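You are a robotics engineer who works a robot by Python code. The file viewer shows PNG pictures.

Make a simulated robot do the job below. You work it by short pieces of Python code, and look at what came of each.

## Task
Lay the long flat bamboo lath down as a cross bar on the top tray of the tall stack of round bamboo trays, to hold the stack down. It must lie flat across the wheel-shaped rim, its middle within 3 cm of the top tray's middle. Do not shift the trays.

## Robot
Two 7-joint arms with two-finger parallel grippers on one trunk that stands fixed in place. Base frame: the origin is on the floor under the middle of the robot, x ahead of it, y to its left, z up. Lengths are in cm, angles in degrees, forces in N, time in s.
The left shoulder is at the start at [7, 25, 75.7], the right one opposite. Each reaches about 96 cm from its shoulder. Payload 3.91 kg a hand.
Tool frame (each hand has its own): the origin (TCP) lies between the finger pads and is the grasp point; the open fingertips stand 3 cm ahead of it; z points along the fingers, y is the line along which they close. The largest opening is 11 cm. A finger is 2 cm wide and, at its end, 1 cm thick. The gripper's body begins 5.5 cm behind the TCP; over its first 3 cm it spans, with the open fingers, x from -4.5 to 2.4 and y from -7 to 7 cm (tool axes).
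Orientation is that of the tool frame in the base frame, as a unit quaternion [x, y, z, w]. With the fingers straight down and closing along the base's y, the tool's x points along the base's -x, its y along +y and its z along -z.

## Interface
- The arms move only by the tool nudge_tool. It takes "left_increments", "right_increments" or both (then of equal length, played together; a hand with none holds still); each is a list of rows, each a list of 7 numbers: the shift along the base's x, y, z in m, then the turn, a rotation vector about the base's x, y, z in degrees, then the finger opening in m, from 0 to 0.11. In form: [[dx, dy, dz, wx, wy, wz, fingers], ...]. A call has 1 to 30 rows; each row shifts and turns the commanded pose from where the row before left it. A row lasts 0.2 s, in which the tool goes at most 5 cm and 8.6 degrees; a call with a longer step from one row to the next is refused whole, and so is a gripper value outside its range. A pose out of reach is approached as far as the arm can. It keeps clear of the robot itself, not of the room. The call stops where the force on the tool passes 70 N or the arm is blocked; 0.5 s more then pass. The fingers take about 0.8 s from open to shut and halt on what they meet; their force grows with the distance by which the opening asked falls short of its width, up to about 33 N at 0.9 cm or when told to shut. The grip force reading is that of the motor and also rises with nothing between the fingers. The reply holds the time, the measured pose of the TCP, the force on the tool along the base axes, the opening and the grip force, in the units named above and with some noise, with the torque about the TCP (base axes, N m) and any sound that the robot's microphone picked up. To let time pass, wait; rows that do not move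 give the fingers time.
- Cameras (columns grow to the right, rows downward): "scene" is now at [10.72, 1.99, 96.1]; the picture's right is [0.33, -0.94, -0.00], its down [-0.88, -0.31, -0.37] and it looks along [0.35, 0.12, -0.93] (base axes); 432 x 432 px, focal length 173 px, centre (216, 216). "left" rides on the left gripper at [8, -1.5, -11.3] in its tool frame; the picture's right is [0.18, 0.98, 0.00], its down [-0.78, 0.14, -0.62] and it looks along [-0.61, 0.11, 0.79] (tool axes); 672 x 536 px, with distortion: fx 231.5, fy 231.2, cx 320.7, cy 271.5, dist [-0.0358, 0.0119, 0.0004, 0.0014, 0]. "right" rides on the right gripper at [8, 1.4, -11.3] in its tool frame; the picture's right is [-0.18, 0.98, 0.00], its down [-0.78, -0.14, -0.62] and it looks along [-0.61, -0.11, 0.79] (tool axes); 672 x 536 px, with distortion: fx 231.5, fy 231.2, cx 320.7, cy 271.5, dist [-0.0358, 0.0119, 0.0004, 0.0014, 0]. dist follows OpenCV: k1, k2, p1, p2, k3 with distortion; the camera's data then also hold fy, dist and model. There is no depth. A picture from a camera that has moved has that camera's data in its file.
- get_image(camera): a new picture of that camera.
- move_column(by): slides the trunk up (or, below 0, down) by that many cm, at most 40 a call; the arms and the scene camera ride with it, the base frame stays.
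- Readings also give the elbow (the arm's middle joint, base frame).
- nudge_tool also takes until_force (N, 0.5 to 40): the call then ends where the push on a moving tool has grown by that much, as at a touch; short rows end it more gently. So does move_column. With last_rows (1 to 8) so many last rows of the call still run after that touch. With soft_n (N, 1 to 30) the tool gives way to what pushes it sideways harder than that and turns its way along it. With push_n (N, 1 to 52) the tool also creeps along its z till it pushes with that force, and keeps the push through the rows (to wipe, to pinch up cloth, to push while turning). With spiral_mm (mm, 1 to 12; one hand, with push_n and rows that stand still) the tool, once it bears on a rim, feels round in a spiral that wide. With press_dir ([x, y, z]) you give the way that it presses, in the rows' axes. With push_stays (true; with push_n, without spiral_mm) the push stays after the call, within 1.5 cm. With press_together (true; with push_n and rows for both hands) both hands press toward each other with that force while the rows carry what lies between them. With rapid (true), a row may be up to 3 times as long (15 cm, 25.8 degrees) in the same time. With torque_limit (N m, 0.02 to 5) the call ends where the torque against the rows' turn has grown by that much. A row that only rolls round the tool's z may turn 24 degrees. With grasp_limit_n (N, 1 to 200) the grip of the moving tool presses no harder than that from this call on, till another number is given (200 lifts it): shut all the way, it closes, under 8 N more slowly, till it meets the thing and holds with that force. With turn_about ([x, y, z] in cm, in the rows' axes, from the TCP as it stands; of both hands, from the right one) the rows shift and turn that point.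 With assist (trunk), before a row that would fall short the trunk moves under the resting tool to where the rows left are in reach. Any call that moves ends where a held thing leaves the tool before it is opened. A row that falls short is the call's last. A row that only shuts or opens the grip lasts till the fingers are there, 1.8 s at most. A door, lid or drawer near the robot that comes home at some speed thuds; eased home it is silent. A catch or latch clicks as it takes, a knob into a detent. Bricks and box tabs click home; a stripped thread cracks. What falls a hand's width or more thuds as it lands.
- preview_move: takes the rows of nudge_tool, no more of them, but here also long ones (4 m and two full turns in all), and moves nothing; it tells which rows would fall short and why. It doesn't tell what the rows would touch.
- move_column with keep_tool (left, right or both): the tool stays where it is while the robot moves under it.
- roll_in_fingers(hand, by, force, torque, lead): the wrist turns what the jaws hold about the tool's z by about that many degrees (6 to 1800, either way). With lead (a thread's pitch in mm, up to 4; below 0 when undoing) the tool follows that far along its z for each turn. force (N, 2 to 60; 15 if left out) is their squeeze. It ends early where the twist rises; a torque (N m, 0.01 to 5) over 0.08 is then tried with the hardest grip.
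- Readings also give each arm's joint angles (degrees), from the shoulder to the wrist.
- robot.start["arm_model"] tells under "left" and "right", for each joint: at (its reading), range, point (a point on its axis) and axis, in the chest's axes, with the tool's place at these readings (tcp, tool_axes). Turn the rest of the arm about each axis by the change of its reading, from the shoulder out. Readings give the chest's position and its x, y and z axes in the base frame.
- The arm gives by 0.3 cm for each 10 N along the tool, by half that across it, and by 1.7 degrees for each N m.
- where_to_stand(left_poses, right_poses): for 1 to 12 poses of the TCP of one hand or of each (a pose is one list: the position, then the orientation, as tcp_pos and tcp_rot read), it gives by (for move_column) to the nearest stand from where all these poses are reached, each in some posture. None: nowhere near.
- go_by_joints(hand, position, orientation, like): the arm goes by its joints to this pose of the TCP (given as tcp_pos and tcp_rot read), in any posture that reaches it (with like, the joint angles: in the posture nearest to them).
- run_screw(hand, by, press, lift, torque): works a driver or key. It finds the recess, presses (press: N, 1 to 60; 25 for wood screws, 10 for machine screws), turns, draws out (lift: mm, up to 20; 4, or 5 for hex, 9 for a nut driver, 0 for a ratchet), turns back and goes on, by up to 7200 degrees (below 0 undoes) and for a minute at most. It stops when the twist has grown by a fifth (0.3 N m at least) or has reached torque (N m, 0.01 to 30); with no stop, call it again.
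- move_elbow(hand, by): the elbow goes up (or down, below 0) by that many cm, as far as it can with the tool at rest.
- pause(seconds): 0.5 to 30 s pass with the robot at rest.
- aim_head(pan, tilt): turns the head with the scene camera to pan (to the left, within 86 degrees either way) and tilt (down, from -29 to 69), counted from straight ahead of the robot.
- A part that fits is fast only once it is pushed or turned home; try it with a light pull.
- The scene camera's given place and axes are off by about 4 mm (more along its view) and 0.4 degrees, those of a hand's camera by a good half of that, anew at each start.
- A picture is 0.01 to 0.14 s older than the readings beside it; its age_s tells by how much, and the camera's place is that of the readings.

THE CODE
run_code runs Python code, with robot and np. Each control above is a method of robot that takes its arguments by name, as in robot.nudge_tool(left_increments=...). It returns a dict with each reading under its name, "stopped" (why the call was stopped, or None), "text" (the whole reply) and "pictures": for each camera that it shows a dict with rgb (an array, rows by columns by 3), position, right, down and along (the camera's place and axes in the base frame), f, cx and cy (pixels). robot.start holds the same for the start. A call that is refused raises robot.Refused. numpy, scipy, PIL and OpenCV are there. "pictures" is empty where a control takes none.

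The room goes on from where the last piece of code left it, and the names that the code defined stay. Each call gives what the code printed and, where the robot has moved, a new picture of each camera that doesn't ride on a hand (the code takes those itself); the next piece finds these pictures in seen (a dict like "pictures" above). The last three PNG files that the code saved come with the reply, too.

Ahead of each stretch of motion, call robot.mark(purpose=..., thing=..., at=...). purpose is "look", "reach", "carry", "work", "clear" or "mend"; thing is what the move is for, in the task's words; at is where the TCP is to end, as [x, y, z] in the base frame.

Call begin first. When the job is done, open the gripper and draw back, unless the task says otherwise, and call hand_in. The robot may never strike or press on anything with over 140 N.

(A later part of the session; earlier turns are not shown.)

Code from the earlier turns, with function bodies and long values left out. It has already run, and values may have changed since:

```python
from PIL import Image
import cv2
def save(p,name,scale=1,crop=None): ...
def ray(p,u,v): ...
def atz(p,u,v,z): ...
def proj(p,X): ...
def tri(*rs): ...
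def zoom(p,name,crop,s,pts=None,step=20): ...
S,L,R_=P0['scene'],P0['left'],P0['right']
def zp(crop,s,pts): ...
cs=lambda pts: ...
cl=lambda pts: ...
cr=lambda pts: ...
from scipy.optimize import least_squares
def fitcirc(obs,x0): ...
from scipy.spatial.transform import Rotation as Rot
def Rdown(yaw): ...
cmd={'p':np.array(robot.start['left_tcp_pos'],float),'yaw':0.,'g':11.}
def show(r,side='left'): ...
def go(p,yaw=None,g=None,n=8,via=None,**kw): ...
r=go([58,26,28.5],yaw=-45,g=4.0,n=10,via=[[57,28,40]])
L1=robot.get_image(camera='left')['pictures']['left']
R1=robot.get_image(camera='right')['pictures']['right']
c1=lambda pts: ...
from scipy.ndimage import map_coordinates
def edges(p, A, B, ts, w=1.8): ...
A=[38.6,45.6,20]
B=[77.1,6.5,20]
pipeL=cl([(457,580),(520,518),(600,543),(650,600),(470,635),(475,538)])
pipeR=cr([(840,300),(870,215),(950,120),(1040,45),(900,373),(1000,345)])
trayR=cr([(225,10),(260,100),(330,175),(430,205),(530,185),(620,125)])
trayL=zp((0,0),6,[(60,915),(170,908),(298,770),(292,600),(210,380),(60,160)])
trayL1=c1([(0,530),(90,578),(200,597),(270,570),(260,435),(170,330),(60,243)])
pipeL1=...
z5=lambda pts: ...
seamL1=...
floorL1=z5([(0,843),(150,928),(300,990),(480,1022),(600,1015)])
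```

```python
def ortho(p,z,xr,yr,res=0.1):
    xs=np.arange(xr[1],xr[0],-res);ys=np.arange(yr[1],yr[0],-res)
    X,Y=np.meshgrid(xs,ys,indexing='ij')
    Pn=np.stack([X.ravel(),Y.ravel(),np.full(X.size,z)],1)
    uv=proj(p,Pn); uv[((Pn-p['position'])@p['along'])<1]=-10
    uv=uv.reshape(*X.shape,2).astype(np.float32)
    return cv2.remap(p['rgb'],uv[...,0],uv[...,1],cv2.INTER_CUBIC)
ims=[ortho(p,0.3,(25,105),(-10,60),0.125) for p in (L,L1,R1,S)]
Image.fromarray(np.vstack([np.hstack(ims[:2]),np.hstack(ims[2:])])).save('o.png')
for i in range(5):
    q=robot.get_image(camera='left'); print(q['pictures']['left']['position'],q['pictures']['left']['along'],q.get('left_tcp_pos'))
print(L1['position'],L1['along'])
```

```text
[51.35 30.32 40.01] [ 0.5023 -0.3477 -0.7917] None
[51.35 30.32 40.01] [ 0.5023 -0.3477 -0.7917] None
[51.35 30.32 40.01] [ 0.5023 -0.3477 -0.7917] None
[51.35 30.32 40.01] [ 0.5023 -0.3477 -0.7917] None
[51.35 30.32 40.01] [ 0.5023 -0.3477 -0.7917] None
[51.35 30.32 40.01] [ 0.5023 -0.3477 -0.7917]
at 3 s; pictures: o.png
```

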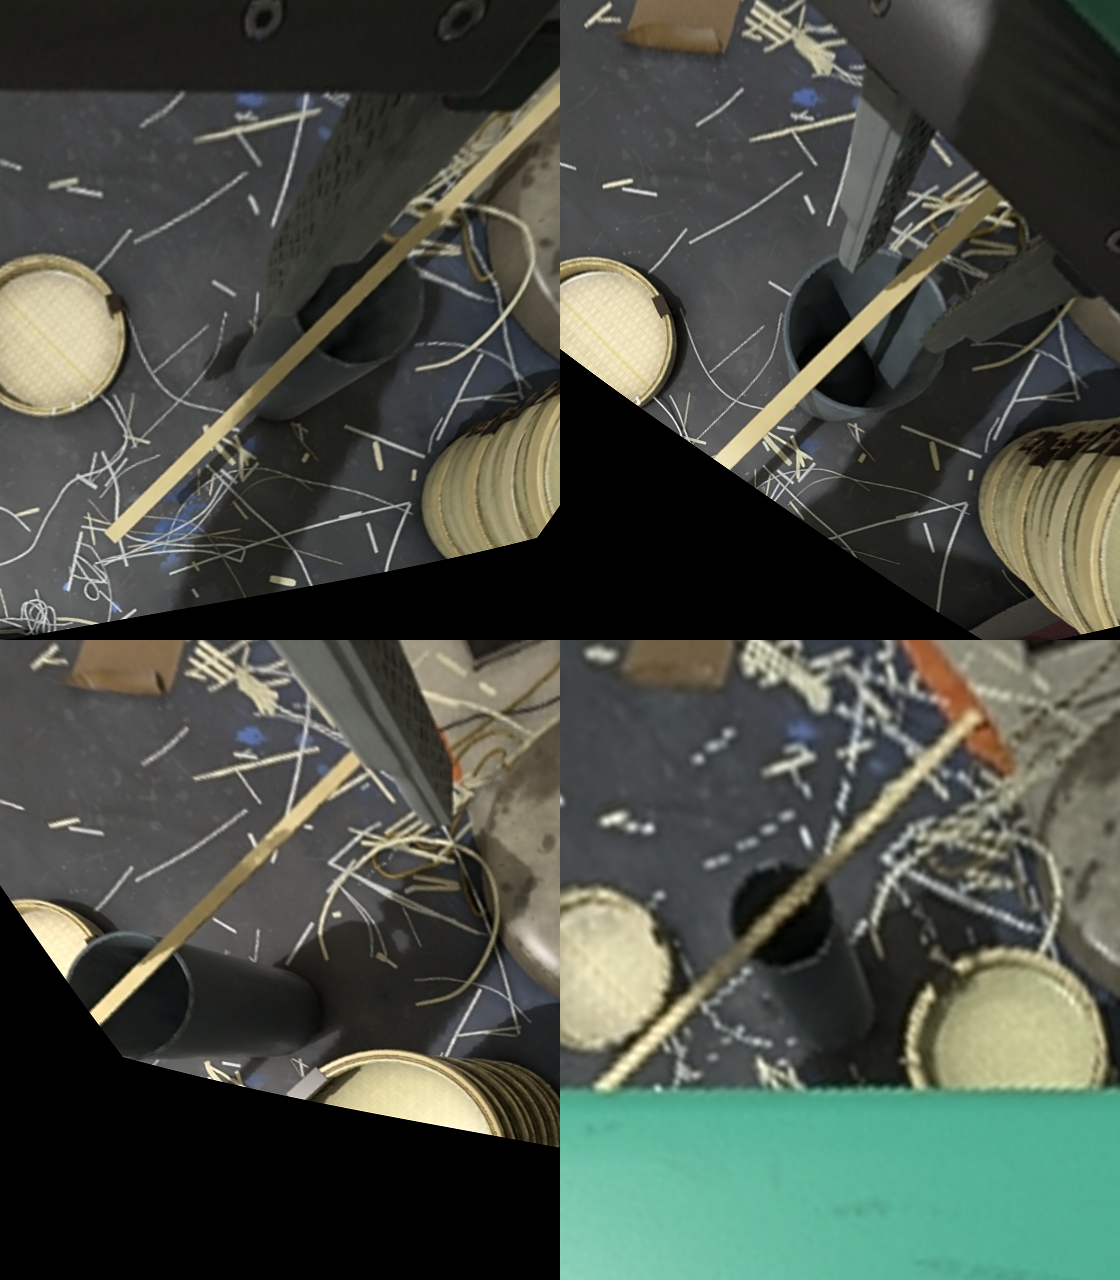

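```python
G=[cv2.cvtColor(i,cv2.COLOR_RGB2GRAY).astype(np.float32) for i in ims]
G=[g-cv2.GaussianBlur(g,(0,0),4) for g in G]
feats=[((75,187),'012'),((165,110),'012'),((240,135),'012'),((130,238),'012'),((250,195),'012'),((222,288),'01'),((160,362),'01'),((378,452),'01'),((402,508),'01'),((298,435),'01'),((228,445),'012'),((480,355),'02'),((440,425),'01'),((372,540),'01'),((440,345),'02'),((15,166),'02'),((245,485),'01')]
def o2w(x,y): return np.array([105-y*.125,60-x*.125,0.3])
cams=[L,L1,R1]; tracks=[]
for (x,y),vs in feats:
    h=13;T=G[0][y-h:y+h+1,max(0,x-h):x+h+1]; tr={0:proj(L,o2w(x,y))[0]}; msg=[]
    for k in vs[1:]:
        k=int(k);m=9
        if x-h-m<0: continue
        C=cv2.matchTemplate(G[k][y-h-m:y+h+m+1,x-h-m:x+h+m+1],T,cv2.TM_CCOEFF_NORMED)
        C2=cv2.resize(C,None,fx=10,fy=10,interpolation=cv2.INTER_CUBIC);_,mx,_,(a,b)=cv2.minMaxLoc(C2)
        dx,dy=(a+.5)/10-.5-m,(b+.5)/10-.5-m; msg.append((k,round(dx,1),round(dy,1),round(mx,2)))
        if mx>.65: tr[k]=proj(cams[k],o2w(x+dx,y+dy))[0]
    print((x,y),msg)
    if len(tr)>1: tracks.append((o2w(x,y),tr))
def adj(p,e):
    q=dict(p);M=np.stack([p['right'],p['down'],p['along']],1)
    q['position']=p['position']+M@e[:3];M=M@Rot.from_rotvec(e[3:6],degrees=True).as_matrix()
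    q['right'],q['down'],q['along']=M.T;return q
E=[edges(L,A,B,[.02,.1,.3,.42,.5,.58,.78,.98]),edges(L1,A,B,[.3,.38,.46,.54]),edges(R1,A,B,[.5,.54,.62,.66,.74,.78,.94])]
seamR=zp((355,0),6,[(103,0),(150,130),(250,272),(350,342),(480,373),(600,357),(720,305),(850,198)])
seamL=zp((0,0),7,[(0,155),(130,335),(240,545),(300,740),(308,850),(100,1040),(0,1033)])
def res(x):
    eL,eR=x[:6],x[6:12];d=x[12:30].reshape(3,6)
    cc=[adj(L,eL+d[0]),adj(L1,eL+d[1]),adj(R1,eR+d[2])]
    pipe=x[30:34];la=x[34:37];tray=x[37:41];pts=x[41:].reshape(-1,3)
    o=list(x[:12]/np.tile([.2,.2,.3,.22,.22,.22],2))+list((d/np.array([.1,.1,.1,.15,.15,.15])).ravel())
    for X,(_,tr) in zip(pts,tracks):
        o.append((X[2]-.3)/.3)
        for k,uv in tr.items(): o+=list((proj(cc[k],X)[0]-uv)/.4)
    for c,pp,sg in zip(cc,[pipeL,pipeL1,pipeR],[.2,.08,.2]):
        o+=[(np.linalg.norm(atz(c,*q,pipe[2])[:2]-pipe[:2])-pipe[3])/sg for q in pp]
    for c,pp in zip(cc,[seamL,seamL1,seamR]):
        o+=[(np.linalg.norm(atz(c,*q,tray[2])[:2]-tray[:2])-tray[3])/.15 for q in pp]
    nn=np.array([np.cos(np.radians(la[1])),np.sin(np.radians(la[1]))])
    for c,e in zip(cc,E):
        o+=[((((atz(c,*q[1],la[2])+atz(c,*q[2],la[2]))/2)[:2]-[58,26])@nn-la[0])/.1 for q in e]
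    return np.array(o)
x0=np.r_[np.zeros(30),58,25.8,19.7,5.3,0,45,20,44,3,21,9,np.concatenate([t[0] for t in tracks])]
sol=least_squares(res,x0,loss='soft_l1');x=sol.x;sd=np.sqrt(np.diag(np.linalg.inv(sol.jac.T@sol.jac)))
np.set_printoptions(suppress=True,precision=2)
print('rms',np.sqrt(np.mean(sol.fun**2)),x[:12],x[12:30].reshape(3,6));print('pipe',x[30:34],sd[30:34],'lath',x[34:37],sd[34:37],'tray',x[37:41],sd[37:41])
La=adj(L,x[:6]+x[12:18]);ends=[atz(La,*q,x[36]) for q in cl([(1005,250),(321,847)])];print(ends,np.mean(ends,0),np.linalg.norm(ends[0]-ends[1]))
```

```text
(75, 187) [(1, -5.0, 0.3, 0.9), (2, 1.6, -0.6, 0.93)]
(165, 110) [(1, -5.7, 0.3, 0.9), (2, -0.4, -0.6, 0.95)]
(240, 135) [(1, -4.8, -0.4, 0.94), (2, -0.6, -1.8, 0.94)]
(130, 238) [(1, -4.8, 0.3, 0.89), (2, 1.3, -1.8, 0.97)]
(250, 195) [(1, -4.5, -0.3, 0.98), (2, -0.4, -2.7, 0.94)]
(222, 288) [(1, -3.7, 0.6, 0.93)]
(160, 362) [(1, -4.3, 0.7, 0.86)]
(378, 452) [(1, -3.3, 0.2, 0.99)]
(402, 508) [(1, -3.5, 0.1, 0.98)]
(298, 435) [(1, -3.5, 0.3, 0.92)]
(228, 445) [(1, -3.5, 0.7, 0.82), (2, 1.2, -3.5, 0.36)]
(480, 355) [(2, -0.8, -5.7, 0.67)]
(440, 425) [(1, -3.5, -0.2, 1.0)]
(372, 540) [(1, -3.3, -0.7, 0.98)]
(440, 345) [(2, -0.4, -5.0, 0.9)]
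(15, 166) []
(245, 485) [(1, -3.7, 0.6, 0.94)]
rms 0.43056938263738936 [ 0.15  0.12  0.41  0.07 -0.05 -0.26  0.01 -0.08 -0.3   0.09  0.04  0.04] [[ 0.02 -0.04  0.02  0.06  0.09 -0.05]
 [ 0.01  0.08  0.01 -0.03 -0.14 -0.03]
 [ 0.   -0.02 -0.02  0.04  0.02  0.02]]
pipe [58.13 25.68 19.25  5.38] [0.21 0.19 0.18 0.05] lath [ 0.3  44.86 19.45] [0.2  0.23 0.19] tray [44.19  3.38 21.12  8.9 ] [0.22 0.19 0.19 0.09]
[array([38.83, 45.68, 19.45]), array([77.75,  6.5 , 19.45])] [58.29 26.09 19.45] 55.225512037777094
at 3 s; pictures: none, as the robot has not moved
```

```python
eL=x[:6].copy();eR=(x[6:12]+x[24:30]).copy();xba=x.copy()
cmd['p']=np.array(r['left_tcp_pos'],float)
robot.mark(purpose='reach',thing='long flat bamboo lath',at=[58.3,26.1,21.45])
r=go([58.3,26.1,21.45],g=3.2,n=5)
L2=robot.get_image(camera='left')['pictures']['left']
R2=robot.get_image(camera='right')['pictures']['right']
zoom(L2,'l.png',(220,120,440,320),4)
zoom(R2,'r.png',(540,0,672,150),6)
print([np.round([q[0],q[3],q[4]],2) for q in edges(adj(L2,eL),ends[0],ends[1],[.34,.38,.42,.46,.5,.54])])
print([np.round([q[0],q[3],q[4]],2) for q in edges(adj(L1,eL),ends[0],ends[1],[.34,.38,.42,.46,.5,.54])])
```

```text
{'stopped': None, 'time_s': 4.7, 'left_tcp_pos': [58.45, 26.23, 21.32], 'left_tcp_rot': [0.382, 0.924, -0.002, 0.0], 'left_contact_force': [-0.6, 0.1, 0.7], 'left_moment': [-0.01, 0.02, -0.01], 'left_grip_width': 3.3, 'left_grasp_force': 0.0, 'left_joint angles': [34.5, 33.1, -53.8, 78.7, 47.1, -80.5, -10.7], 'left_elbow': [27.42, 45.73, 47.9], "left joints allow a turn about the tool's z of": [170.0, -230.0], 'chest position': [0.23, 0.08, 75.59]}
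  | left joints allow a turn about the tool's z of: [170.0, -230.0]
[array([ 0.38, -0.45,  0.8 ]), array([ 0.42, -0.47,  0.82]), array([ 0.46, -0.45,  0.82]), array([ 0.5 , -0.45,  0.82]), array([ 0.54, -0.47,  0.85])]
[array([ 0.34, -0.57,  0.7 ]), array([ 0.38, -0.6 ,  0.7 ]), array([ 0.42, -0.6 ,  0.7 ]), array([ 0.46, -0.6 ,  0.73]), array([ 0.5 , -0.6 ,  0.73]), array([ 0.54, -0.57,  0.7 ])]
at 5 s; pictures: scene, l.png, r.png
```

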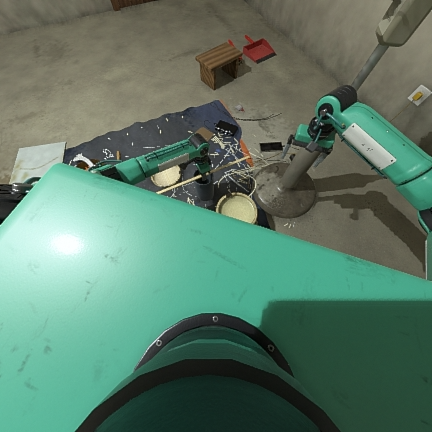

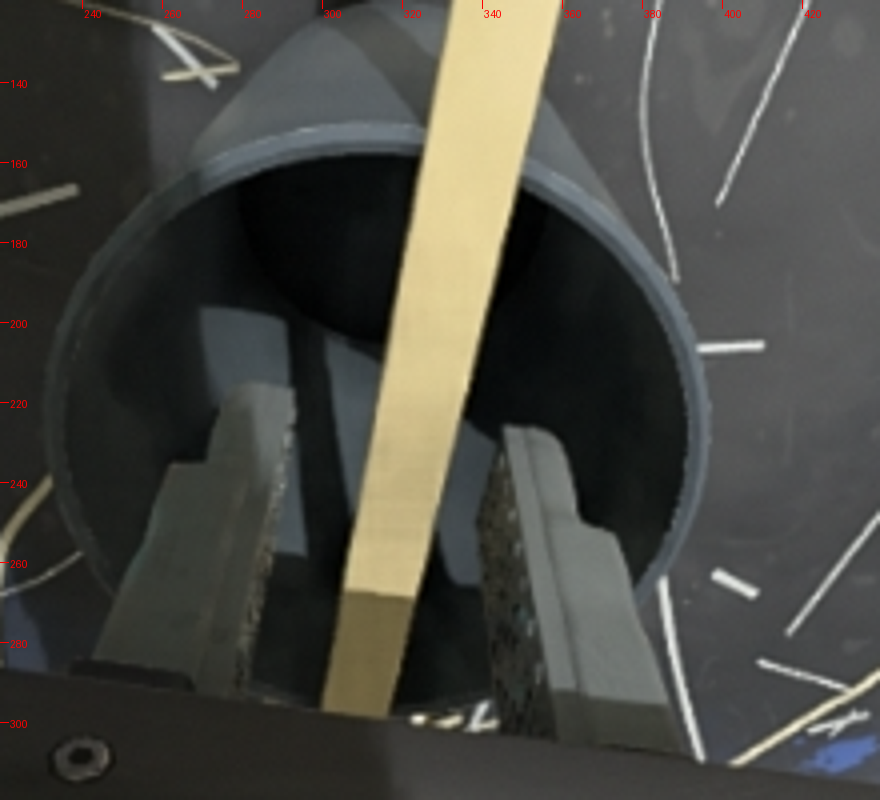

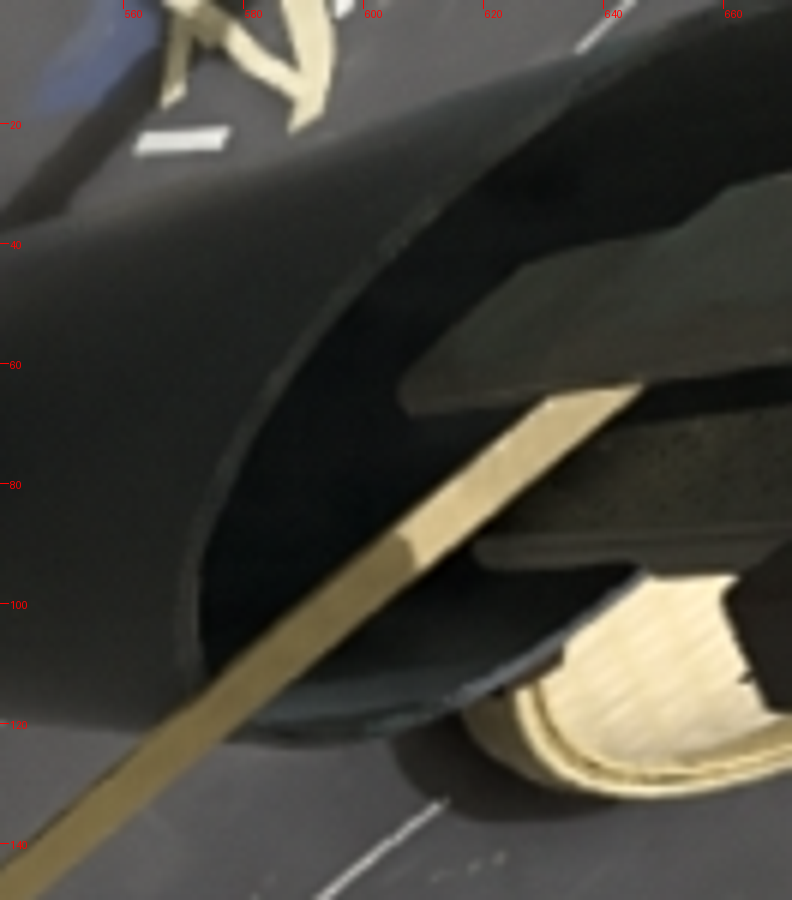

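```python
L2a=adj(L2,eL);R2a=adj(R2,eR)
T=Rot.from_quat(r['left_tcp_rot']);tp=np.array(r['left_tcp_pos'])
tips=np.array([tp+T.apply([a,b,3]) for a in(-1,1) for b in(-1.65,1.65)])
lath=np.array([ends[0]+(ends[1]-ends[0])*t+np.array([.707,.707,0])*s for t in np.linspace(.4,.64,13) for s in(-.65,.65)])
zoom(L2,'l.png',(260,180,400,300),7,pts=proj(L2a,np.r_[tips,lath]))
Rb=dict(R2);Rb['rgb']=(255*(R2['rgb']/255.)**.55).astype(np.uint8)
zoom(Rb,'r.png',(570,20,672,120),8,pts=proj(R2a,np.r_[tips,lath]))
```

```text
at 5 s; pictures: l.png, r.png
```

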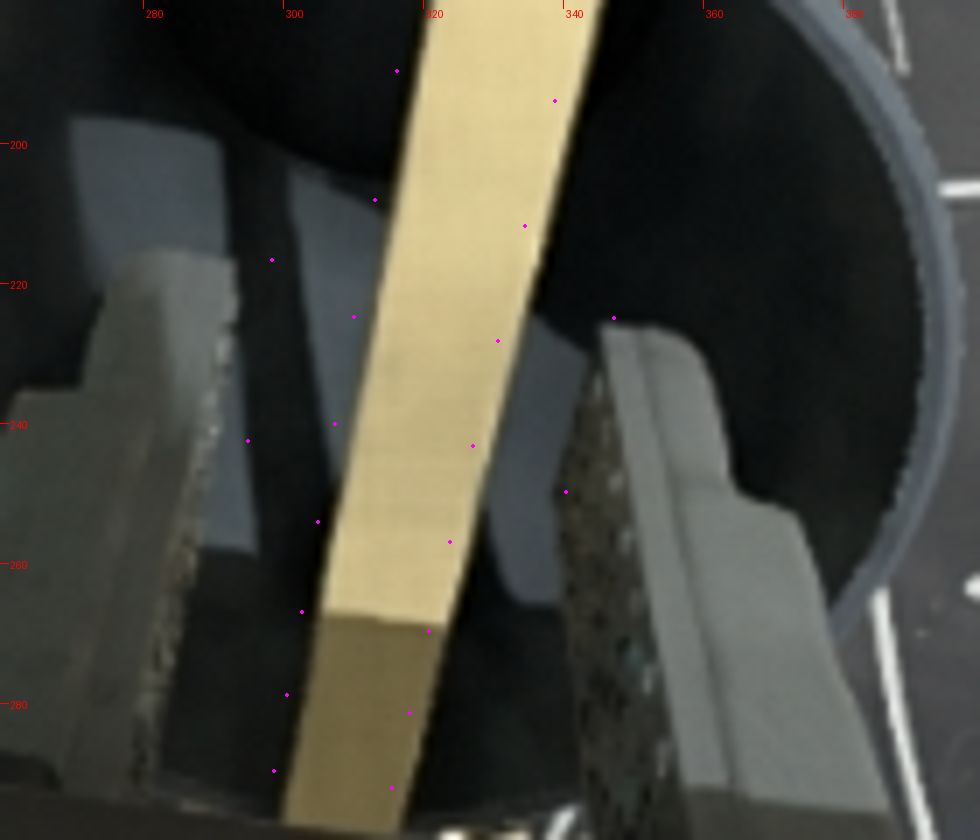

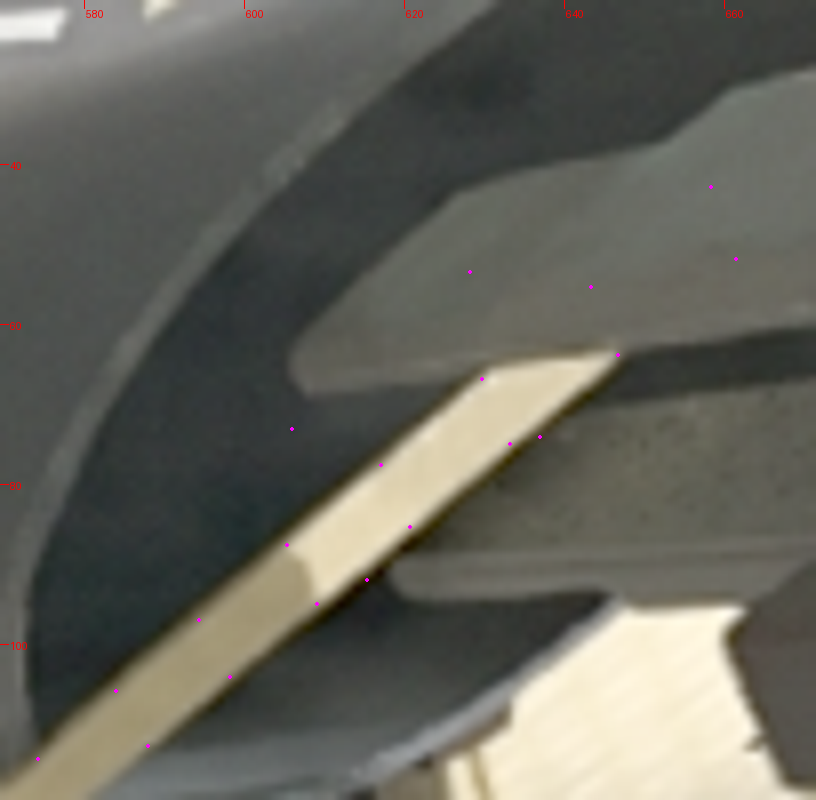

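```python
r=robot.nudge_tool(left_increments=[[0,0,0,0,0,0,0.0]],grasp_limit_n=15);cmd['g']=0.;show(r)
L3=robot.get_image(camera='left')['pictures']['left'];r3=r
zoom(L3,'l.png',(220,120,440,320),4)
```

```text
{'stopped': None, 'time_s': 6.6, 'left_tcp_pos': [58.45, 26.28, 21.32], 'left_tcp_rot': [0.382, 0.924, -0.002, 0.0], 'left_contact_force': [-0.3, -0.1, 0.3], 'left_mean force': [-0.07, 0.13, -0.04], 'left_moment': [-0.01, -0.04, -0.02], 'left_grip_width': 1.23, 'left_grasp_force': 12.0, 'left_joint angles': [34.5, 33.1, -53.7, 78.8, 47.1, -80.4, -10.7], 'left_elbow': [27.55, 45.21, 48.03], "left joints allow a turn about the tool's z of": [170.0, -230.0], 'chest position': [0.22, 0.08, 75.59]}
  | left joints allow a turn about the tool's z of: [170.0, -230.0]
at 7 s; pictures: scene, l.png
```

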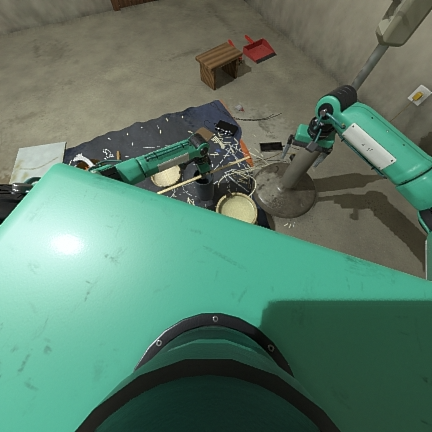

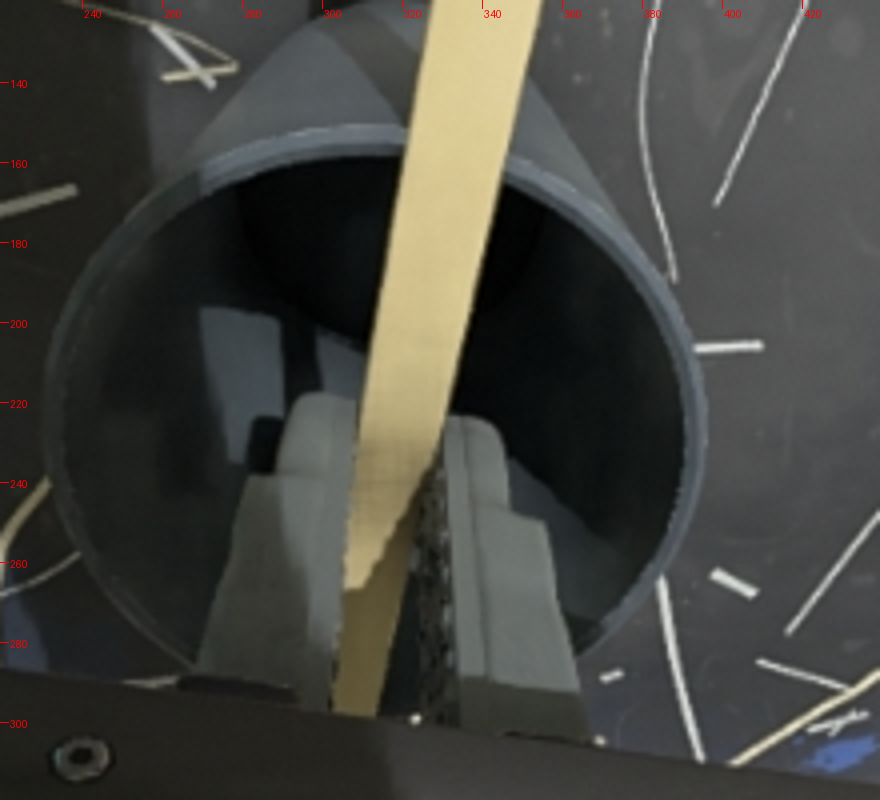

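```python
cmd['p']=np.array(r['left_tcp_pos'],float)
pv=robot.preview_move(left_increments=[[0,0,.08,0,0,0,0],[-.142,-.228,0,0,0,-25,0],[0,0,-.065,0,0,0,0]]);print(pv['text'])
if 'every row is in reach' in pv['text']:
    robot.mark(purpose='carry',thing='long flat bamboo lath',at=[44.2,3.4,23.2])
    r=go([44.2,3.4,27.0],yaw=-70,n=13,via=[[58.45,26.28,33],[46,6,33]])
    L4=robot.get_image(camera='left')['pictures']['left'];R4=robot.get_image(camera='right')['pictures']['right']
    zoom(L4,'l.png',(0,0,672,400),2);zoom(R4,'r.png',(100,0,672,260),2)
```

```text
every row is in reach
{'stopped': None, 'time_s': 9.7, 'left_tcp_pos': [44.11, 3.37, 27.07], 'left_tcp_rot': [0.574, 0.819, 0.0, -0.001], 'left_contact_force': [0.0, -0.2, 0.1], 'left_moment': [0.04, 0.03, -0.01], 'left_grip_width': 1.2, 'left_grasp_force': 15.4, 'left_joint angles': [34.1, 20.3, -68.6, 101.3, 38.8, -95.3, -1.9], 'left_elbow': [28.7, 37.13, 44.66], "left joints allow a turn about the tool's z of": [190.0, -190.0], 'chest position': [0.21, 0.03, 75.57]}
  | left joints allow a turn about the tool's z of: [190.0, -190.0]
at 10 s; pictures: scene, l.png, r.png
```

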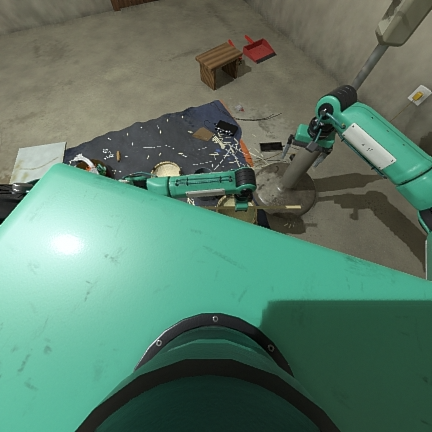

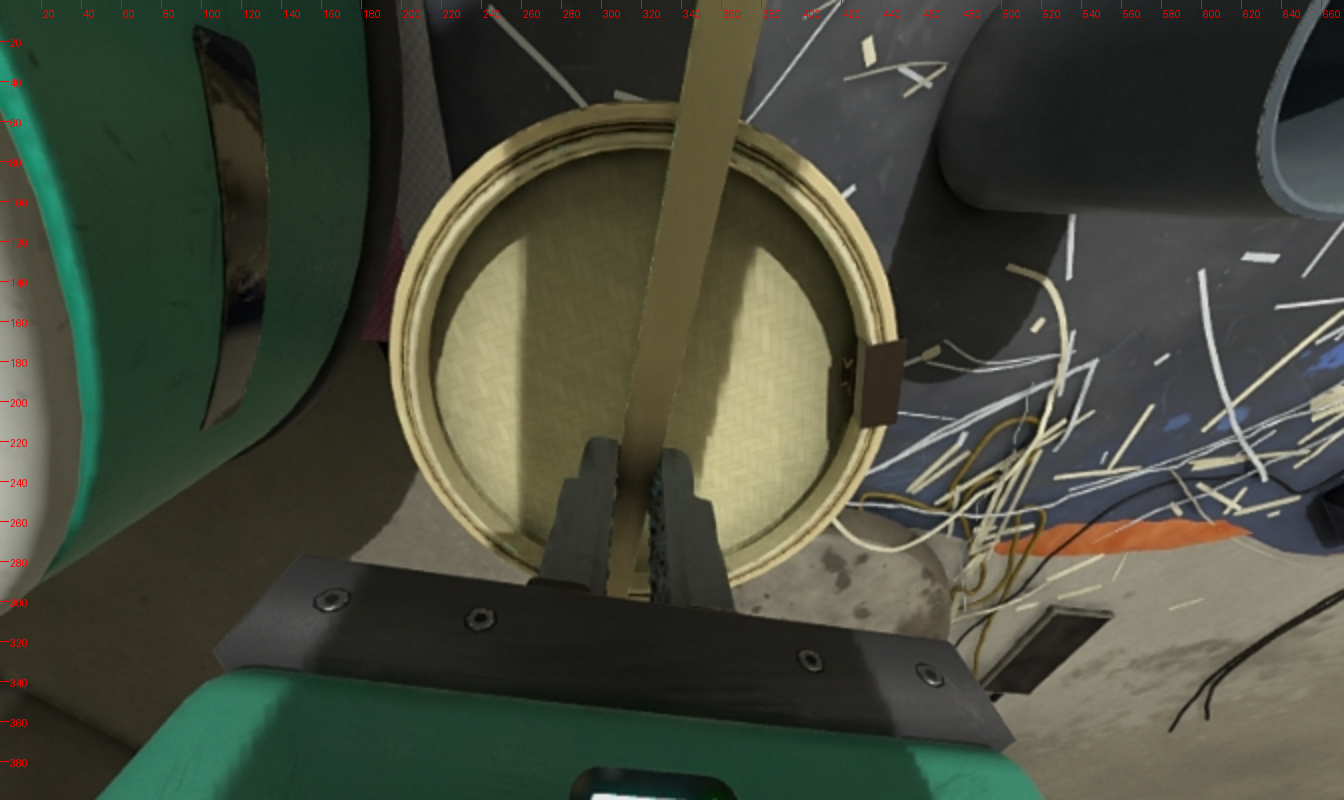

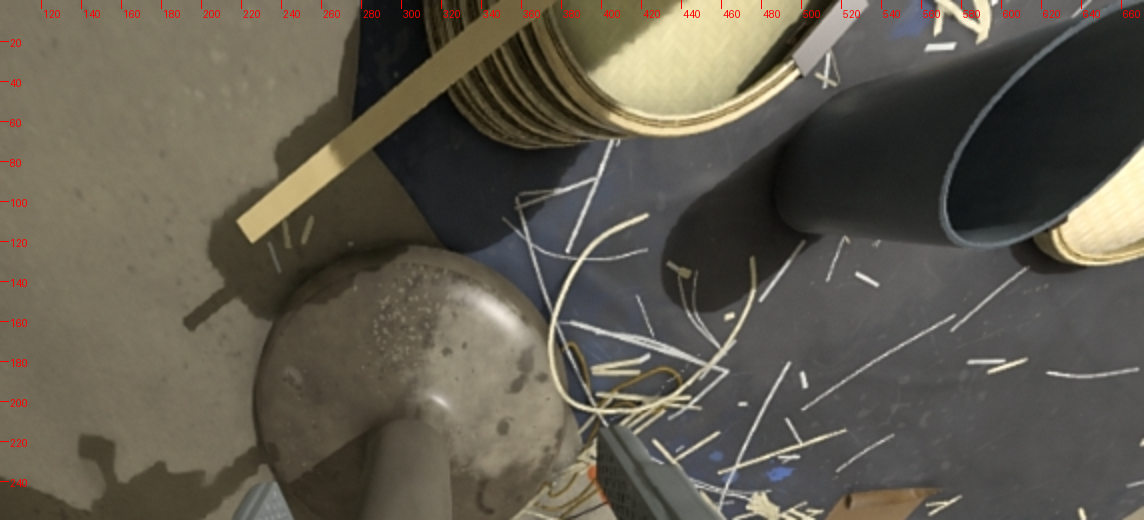

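```python
L4a=adj(L4,eL);L1a=adj(L1,eL+xba[18:24]);Ra=adj(R1,eR)
seam4=c1([(404,350),(422,260),(470,190),(540,143),(630,123),(790,177),(850,250),(877,320),(862,450),(820,517),(760,565),(480,535),(430,465)])
print(fitcirc([(L4a,seam4),(L1a,seamL1),(Ra,seamR),(La,seamL)],[44,3,21,9]))
def lathline(r,dz=1.87):
    T=Rot.from_quat(r['left_tcp_rot']);tp=np.array(r['left_tcp_pos']);return tp+T.apply([27.6,0,dz]),tp+T.apply([-27.6,0,dz])
for p,rr in[(L3,r3),(L4,r)]:
    print([np.round([q[0],q[3],q[4]],2) for q in edges(adj(p,eL),*lathline(rr),[.32,.34,.38,.42,.46],w=1.)])
print('end',atz(Ra,*zp((100,0),2,[(244,232)])[0],25.2),lathline(r))
a=np.hstack([L3['rgb'][:300,270:400],L4['rgb'][:300,270:400]]);Image.fromarray(a).resize((780,900),Image.BICUBIC).save('cmp.png')
zoom(L4,'l.png',(185,40,465,310),4,pts=seam4)
```

```text
(array([44.06,  3.45, 21.17,  8.97]), array([-0.01,  0.16,  0.21,  0.21,  0.18,  0.09,  0.02,  0.05, -0.05,
       -0.06, -0.08, -0.03, -0.14, -0.07, -0.01, -0.16, -0.19, -0.15,
       -0.03,  0.16,  0.17,  0.2 ,  0.07, -0.24, -0.39,  0.08,  0.07,
        0.03,  0.03,  0.06,  0.09,  0.11, -0.03,  0.05, -0.01, -0.16,
       -0.21, -0.15,  0.05,  0.08]))
[array([ 0.32, -0.9 ,  0.38]), array([ 0.34, -0.97,  0.38]), array([ 0.38, -0.9 ,  0.36]), array([ 0.42, -0.94,  0.38]), array([ 0.46, -0.93,  0.36])]
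[array([ 0.32, -0.86,  0.46]), array([ 0.34, -0.85,  0.43]), array([ 0.38, -0.86,  0.42]), array([ 0.42, -0.79,  0.44])]
end [ 53.5  -23.25  25.2 ] (array([34.69, 29.32, 25.25]), array([ 53.52, -22.57,  25.15]))
at 10 s; pictures: cmp.png, l.png
```

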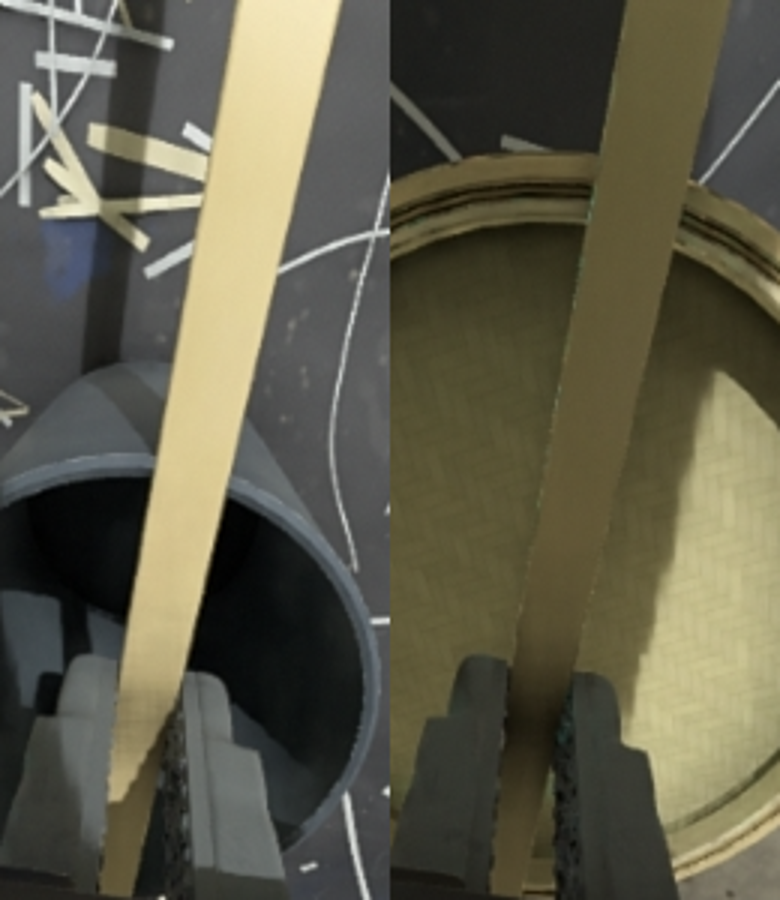

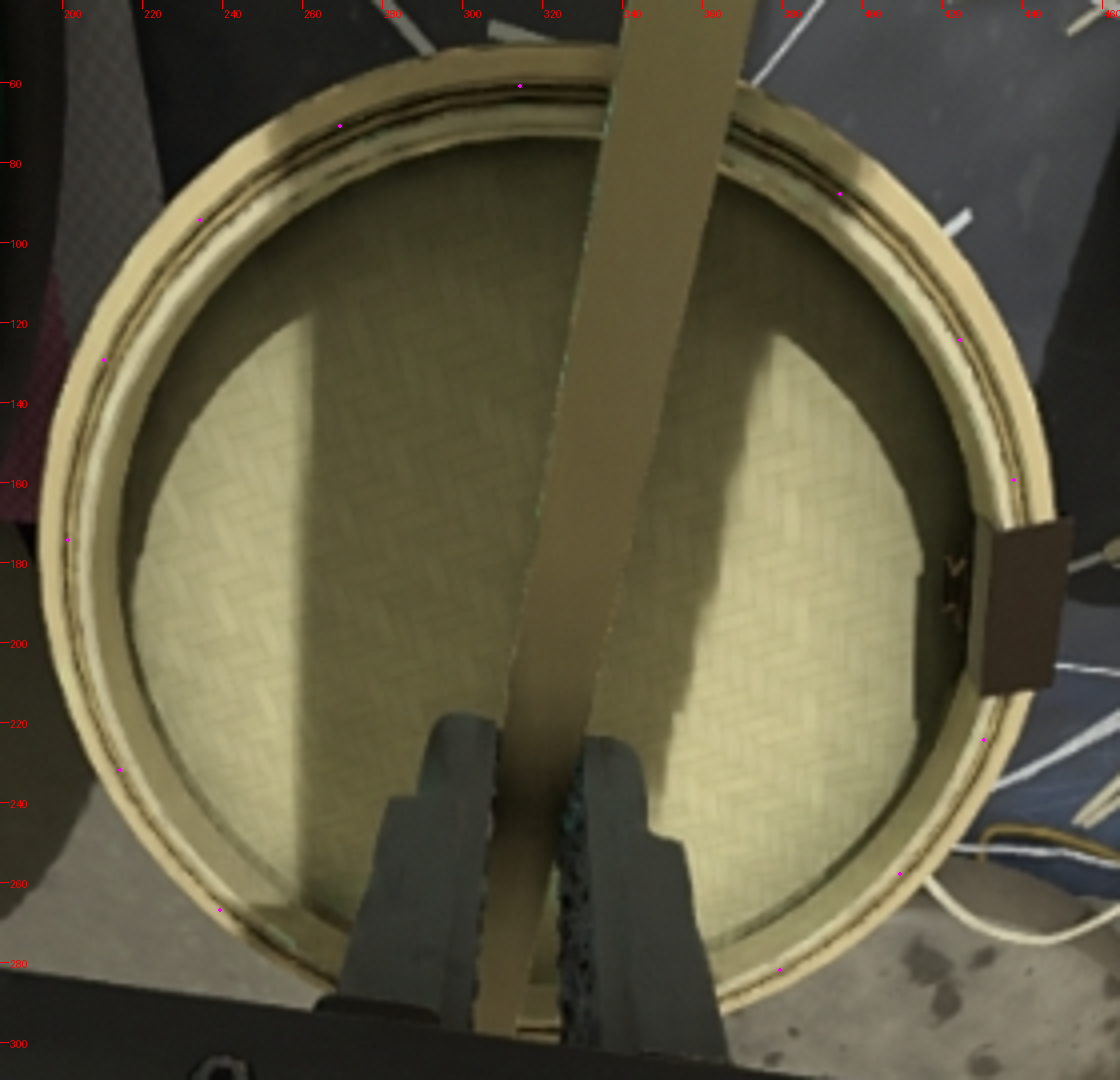

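```python
robot.mark(purpose='carry',thing='long flat bamboo lath',at=[44.15,3.55,23.2])
rows=[[0.0002,0.001,-.012,0,0,0,0],[0.0002,0.001,-.012,0,0,0,0],[0,0,-.006,0,0,0,0],[0,0,-.003,0,0,0,0]]+[[0,0,-.0015,0,0,0,0]]*7
r=robot.nudge_tool(left_increments=rows,until_force=2.0);show(r)
L5=robot.get_image(camera='left')['pictures']['left'];R5=robot.get_image(camera='right')['pictures']['right']
zoom(L5,'l.png',(140,0,510,330),3);zoom(R5,'r.png',(200,0,560,150),3)
print([np.round([q[0],q[3],q[4]],2) for q in edges(adj(L5,eL),*lathline(r),[.32,.34,.38,.42,.46],w=1.)])
```

```text
{'stopped': "stopped in row 9 (left hand): the force on the tool changed by as much as was asked; the commanded pose now lies on the row's line, as far along as the tool got", 'time_s': 12.6, 'left_tcp_pos': [44.11, 3.58, 23.28], 'left_tcp_rot': [0.573, 0.819, 0.0, -0.001], 'left_contact_force': [-0.3, 0.6, -0.1], 'left_moment': [-0.01, 0.03, -0.04], 'left_grip_width': 1.2, 'left_grasp_force': 15.3, 'left_joint angles': [32.4, 19.9, -69.8, 96.8, 36.8, -90.7, -3.6], 'left_elbow': [28.15, 37.02, 43.71], "left joints allow a turn about the tool's z of": [200.0, -190.0], 'chest position': [0.21, 0.04, 75.57]}
  | left joints allow a turn about the tool's z of: [200.0, -190.0]
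  | heard: snap
  | stopped in row 9 (left hand): the force on the tool changed by as much as was asked; the commanded pose now lies on the row's line, as far along as the tool got
[array([ 0.32, -0.82,  0.47]), array([ 0.34, -0.83,  0.46]), array([ 0.38, -0.85,  0.44]), array([ 0.42, -0.83,  0.46]), array([ 0.46, -0.86,  0.43])]
at 13 s; pictures: scene, l.png, r.png
```

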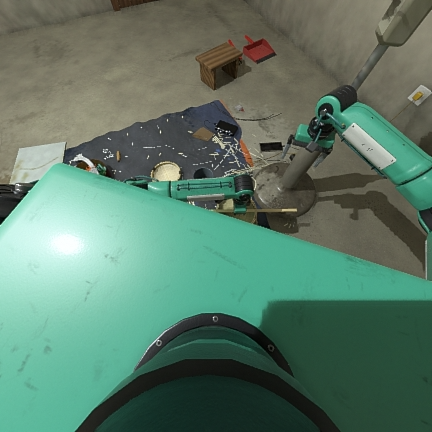

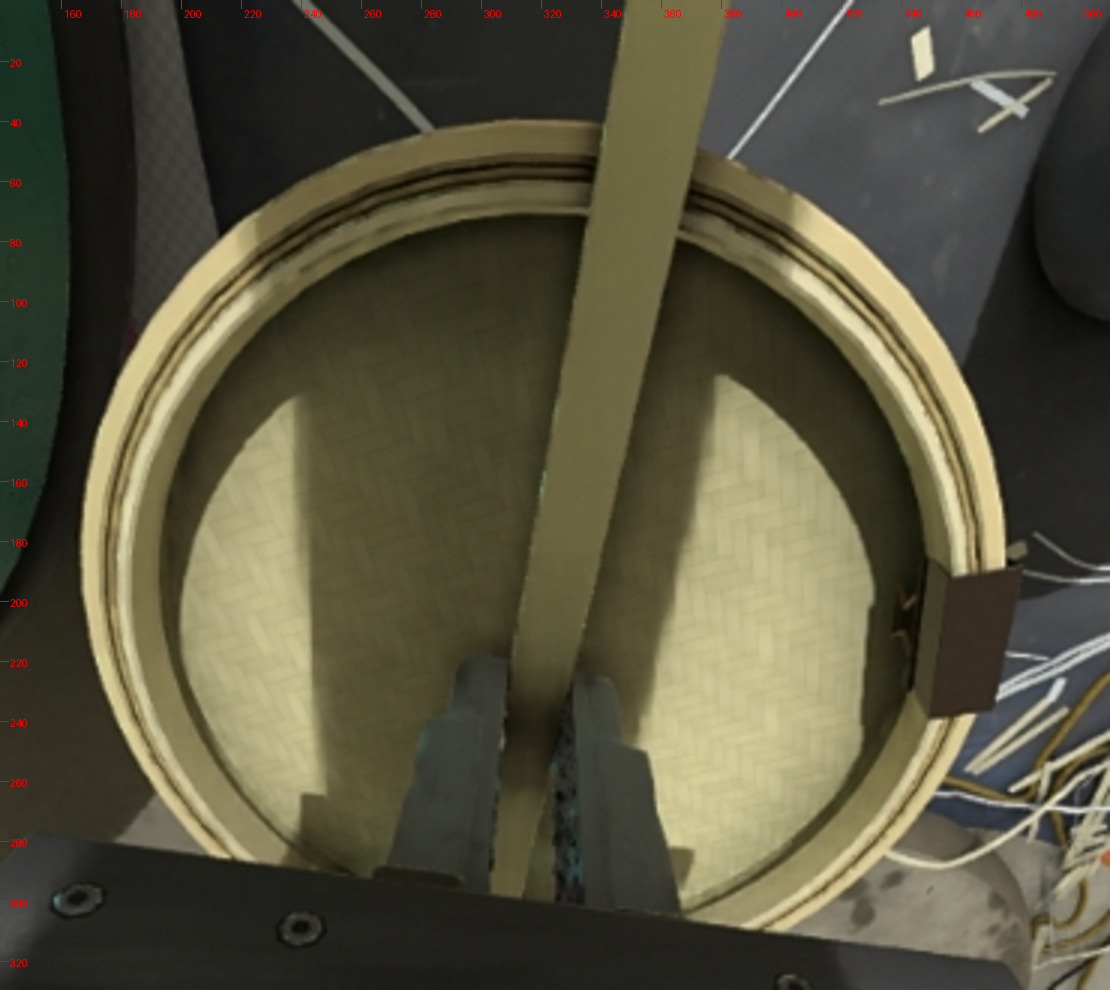

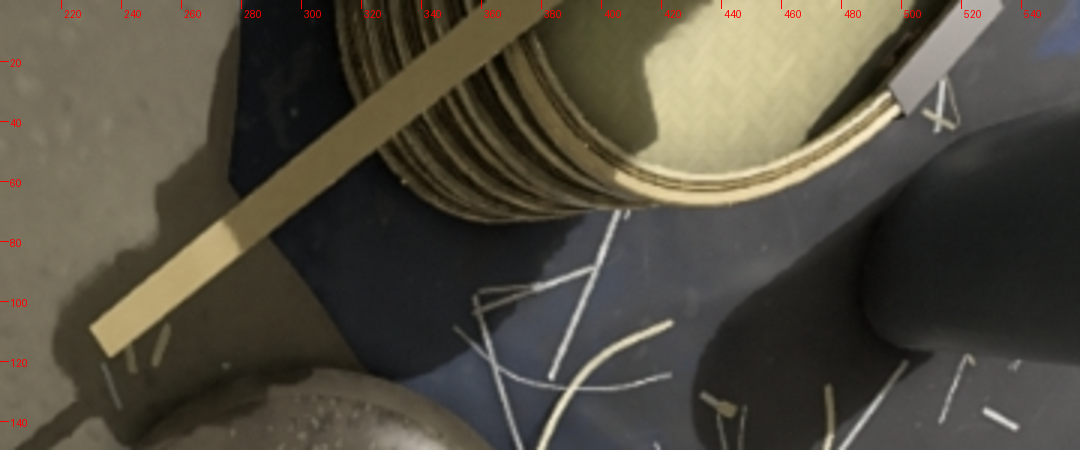

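```python
robot.mark(purpose='clear',thing='long flat bamboo lath',at=[43,20,42])
r=robot.nudge_tool(left_increments=[[0,0,0,0,0,0,.036]]);show(r)
cmd['p']=np.array(r['left_tcp_pos'],float);cmd['g']=3.6
if r['left_grip_width']>3:
    p=cmd['p']
    r=go([43,20,42],n=9,via=[p+[0,0,9],p+[0,2,17]])
L6=robot.get_image(camera='left')['pictures']['left'];R6=robot.get_image(camera='right')['pictures']['right'];S6=robot.get_image(camera='scene')['pictures']['scene']
zoom(L6,'l.png',(0,0,672,400),2);zoom(R6,'r.png',(200,0,560,150),3);zoom(S6,'s.png',(140,130,320,240),6)
```

```text
{'stopped': None, 'time_s': 13.2, 'left_tcp_pos': [44.13, 3.58, 23.3], 'left_tcp_rot': [0.573, 0.819, 0.0, -0.001], 'left_contact_force': [0.0, -0.6, 0.6], 'left_mean force': [0.04, -0.01, -0.35], 'left_moment': [-0.02, 0.01, 0.0], 'left_grip_width': 3.63, 'left_grasp_force': 0.1, 'left_joint angles': [32.5, 19.9, -69.8, 96.8, 36.9, -90.7, -3.6], 'left_elbow': [28.23, 37.1, 43.69], "left joints allow a turn about the tool's z of": [200.0, -190.0], 'chest position': [0.21, 0.03, 75.57]}
  | left joints allow a turn about the tool's z of: [200.0, -190.0]
  | heard: snap
{'stopped': None, 'time_s': 15.5, 'left_tcp_pos': [42.92, 20.01, 42.09], 'left_tcp_rot': [0.574, 0.819, -0.001, 0.001], 'left_contact_force': [0.3, -0.3, 0.2], 'left_moment': [0.04, -0.02, -0.01], 'left_grip_width': 3.63, 'left_grasp_force': 0.0, 'left_joint angles': [42.9, 47.1, -60.5, 125.6, 60.4, -100.4, -2.6], 'left_elbow': [27.11, 53.22, 55.27], "left joints allow a turn about the tool's z of": [180.0, -180.0], 'chest position': [0.2, 0.09, 75.56]}
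  | left joints allow a turn about the tool's z of: [180.0, -180.0]
at 15 s; pictures: scene, l.png, r.png, s.png
```

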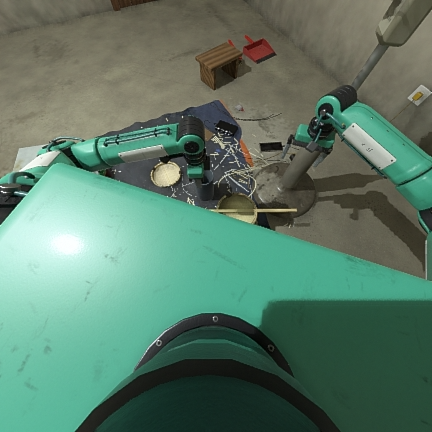

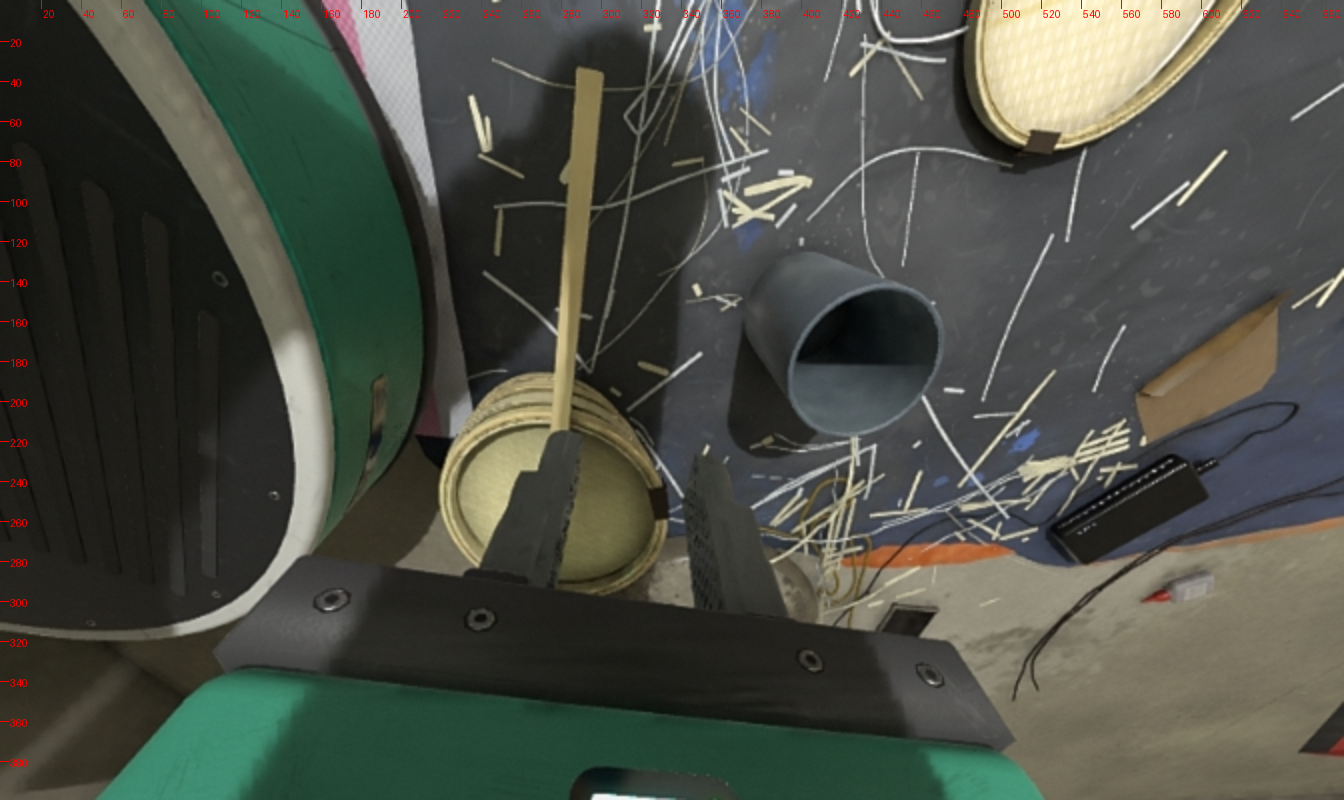

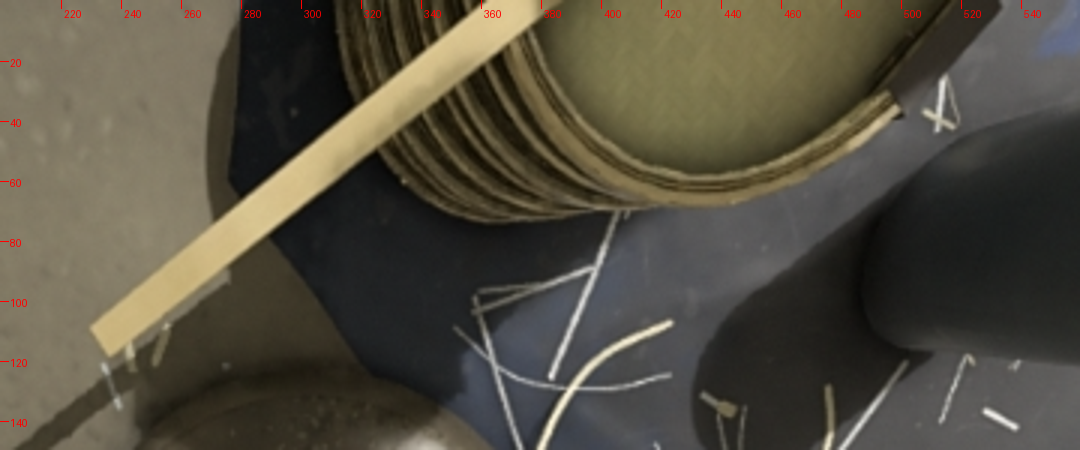

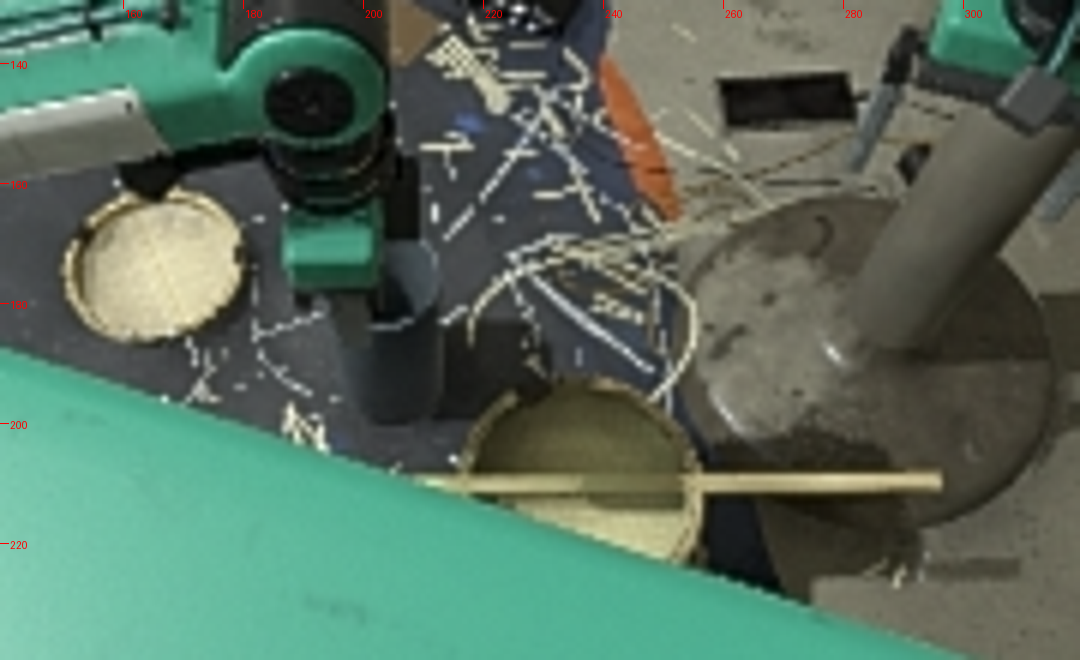

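```python
a=atz(adj(L6,eL),*c1([(590,69)])[0],21.4);b=atz(adj(R6,eR),*zp((200,0),3,[(100,342)])[0],21.4)
m=(a+b)/2;print(a,b,'length',np.linalg.norm(a-b),'middle',m,'off',np.linalg.norm(m[:2]-[44.06,3.45]))
print([np.round([q[0],q[3],q[4]],2) for q in edges(adj(L6,eL),a,b,[.03,.1,.2,.3],w=1.1)],[np.round([q[0],q[3],q[4]],2) for q in edges(adj(R6,eR),a,b,[.72,.8,.9,.97],w=1.1)])
Image.fromarray(np.vstack([R_['rgb'][:130,300:672],R6['rgb'][:130,300:672]])).resize((1116,780),Image.BICUBIC).save('cmp.png')
```

```text
[34.33 29.54 21.4 ] [ 53.52 -23.06  21.4 ] length 55.98578356294823 middle [43.93  3.24 21.4 ] off 0.24765053929947425
[array([ 0.03, -0.64,  0.7 ]), array([ 0.1 , -0.66,  0.75]), array([ 0.3 , -0.6 ,  0.55])] [array([ 0.72, -0.63,  0.72]), array([ 0.8 , -0.63,  0.72]), array([ 0.9 , -0.61,  0.67]), array([ 0.97, -0.63,  0.66])]
at 15 s; pictures: cmp.png
```

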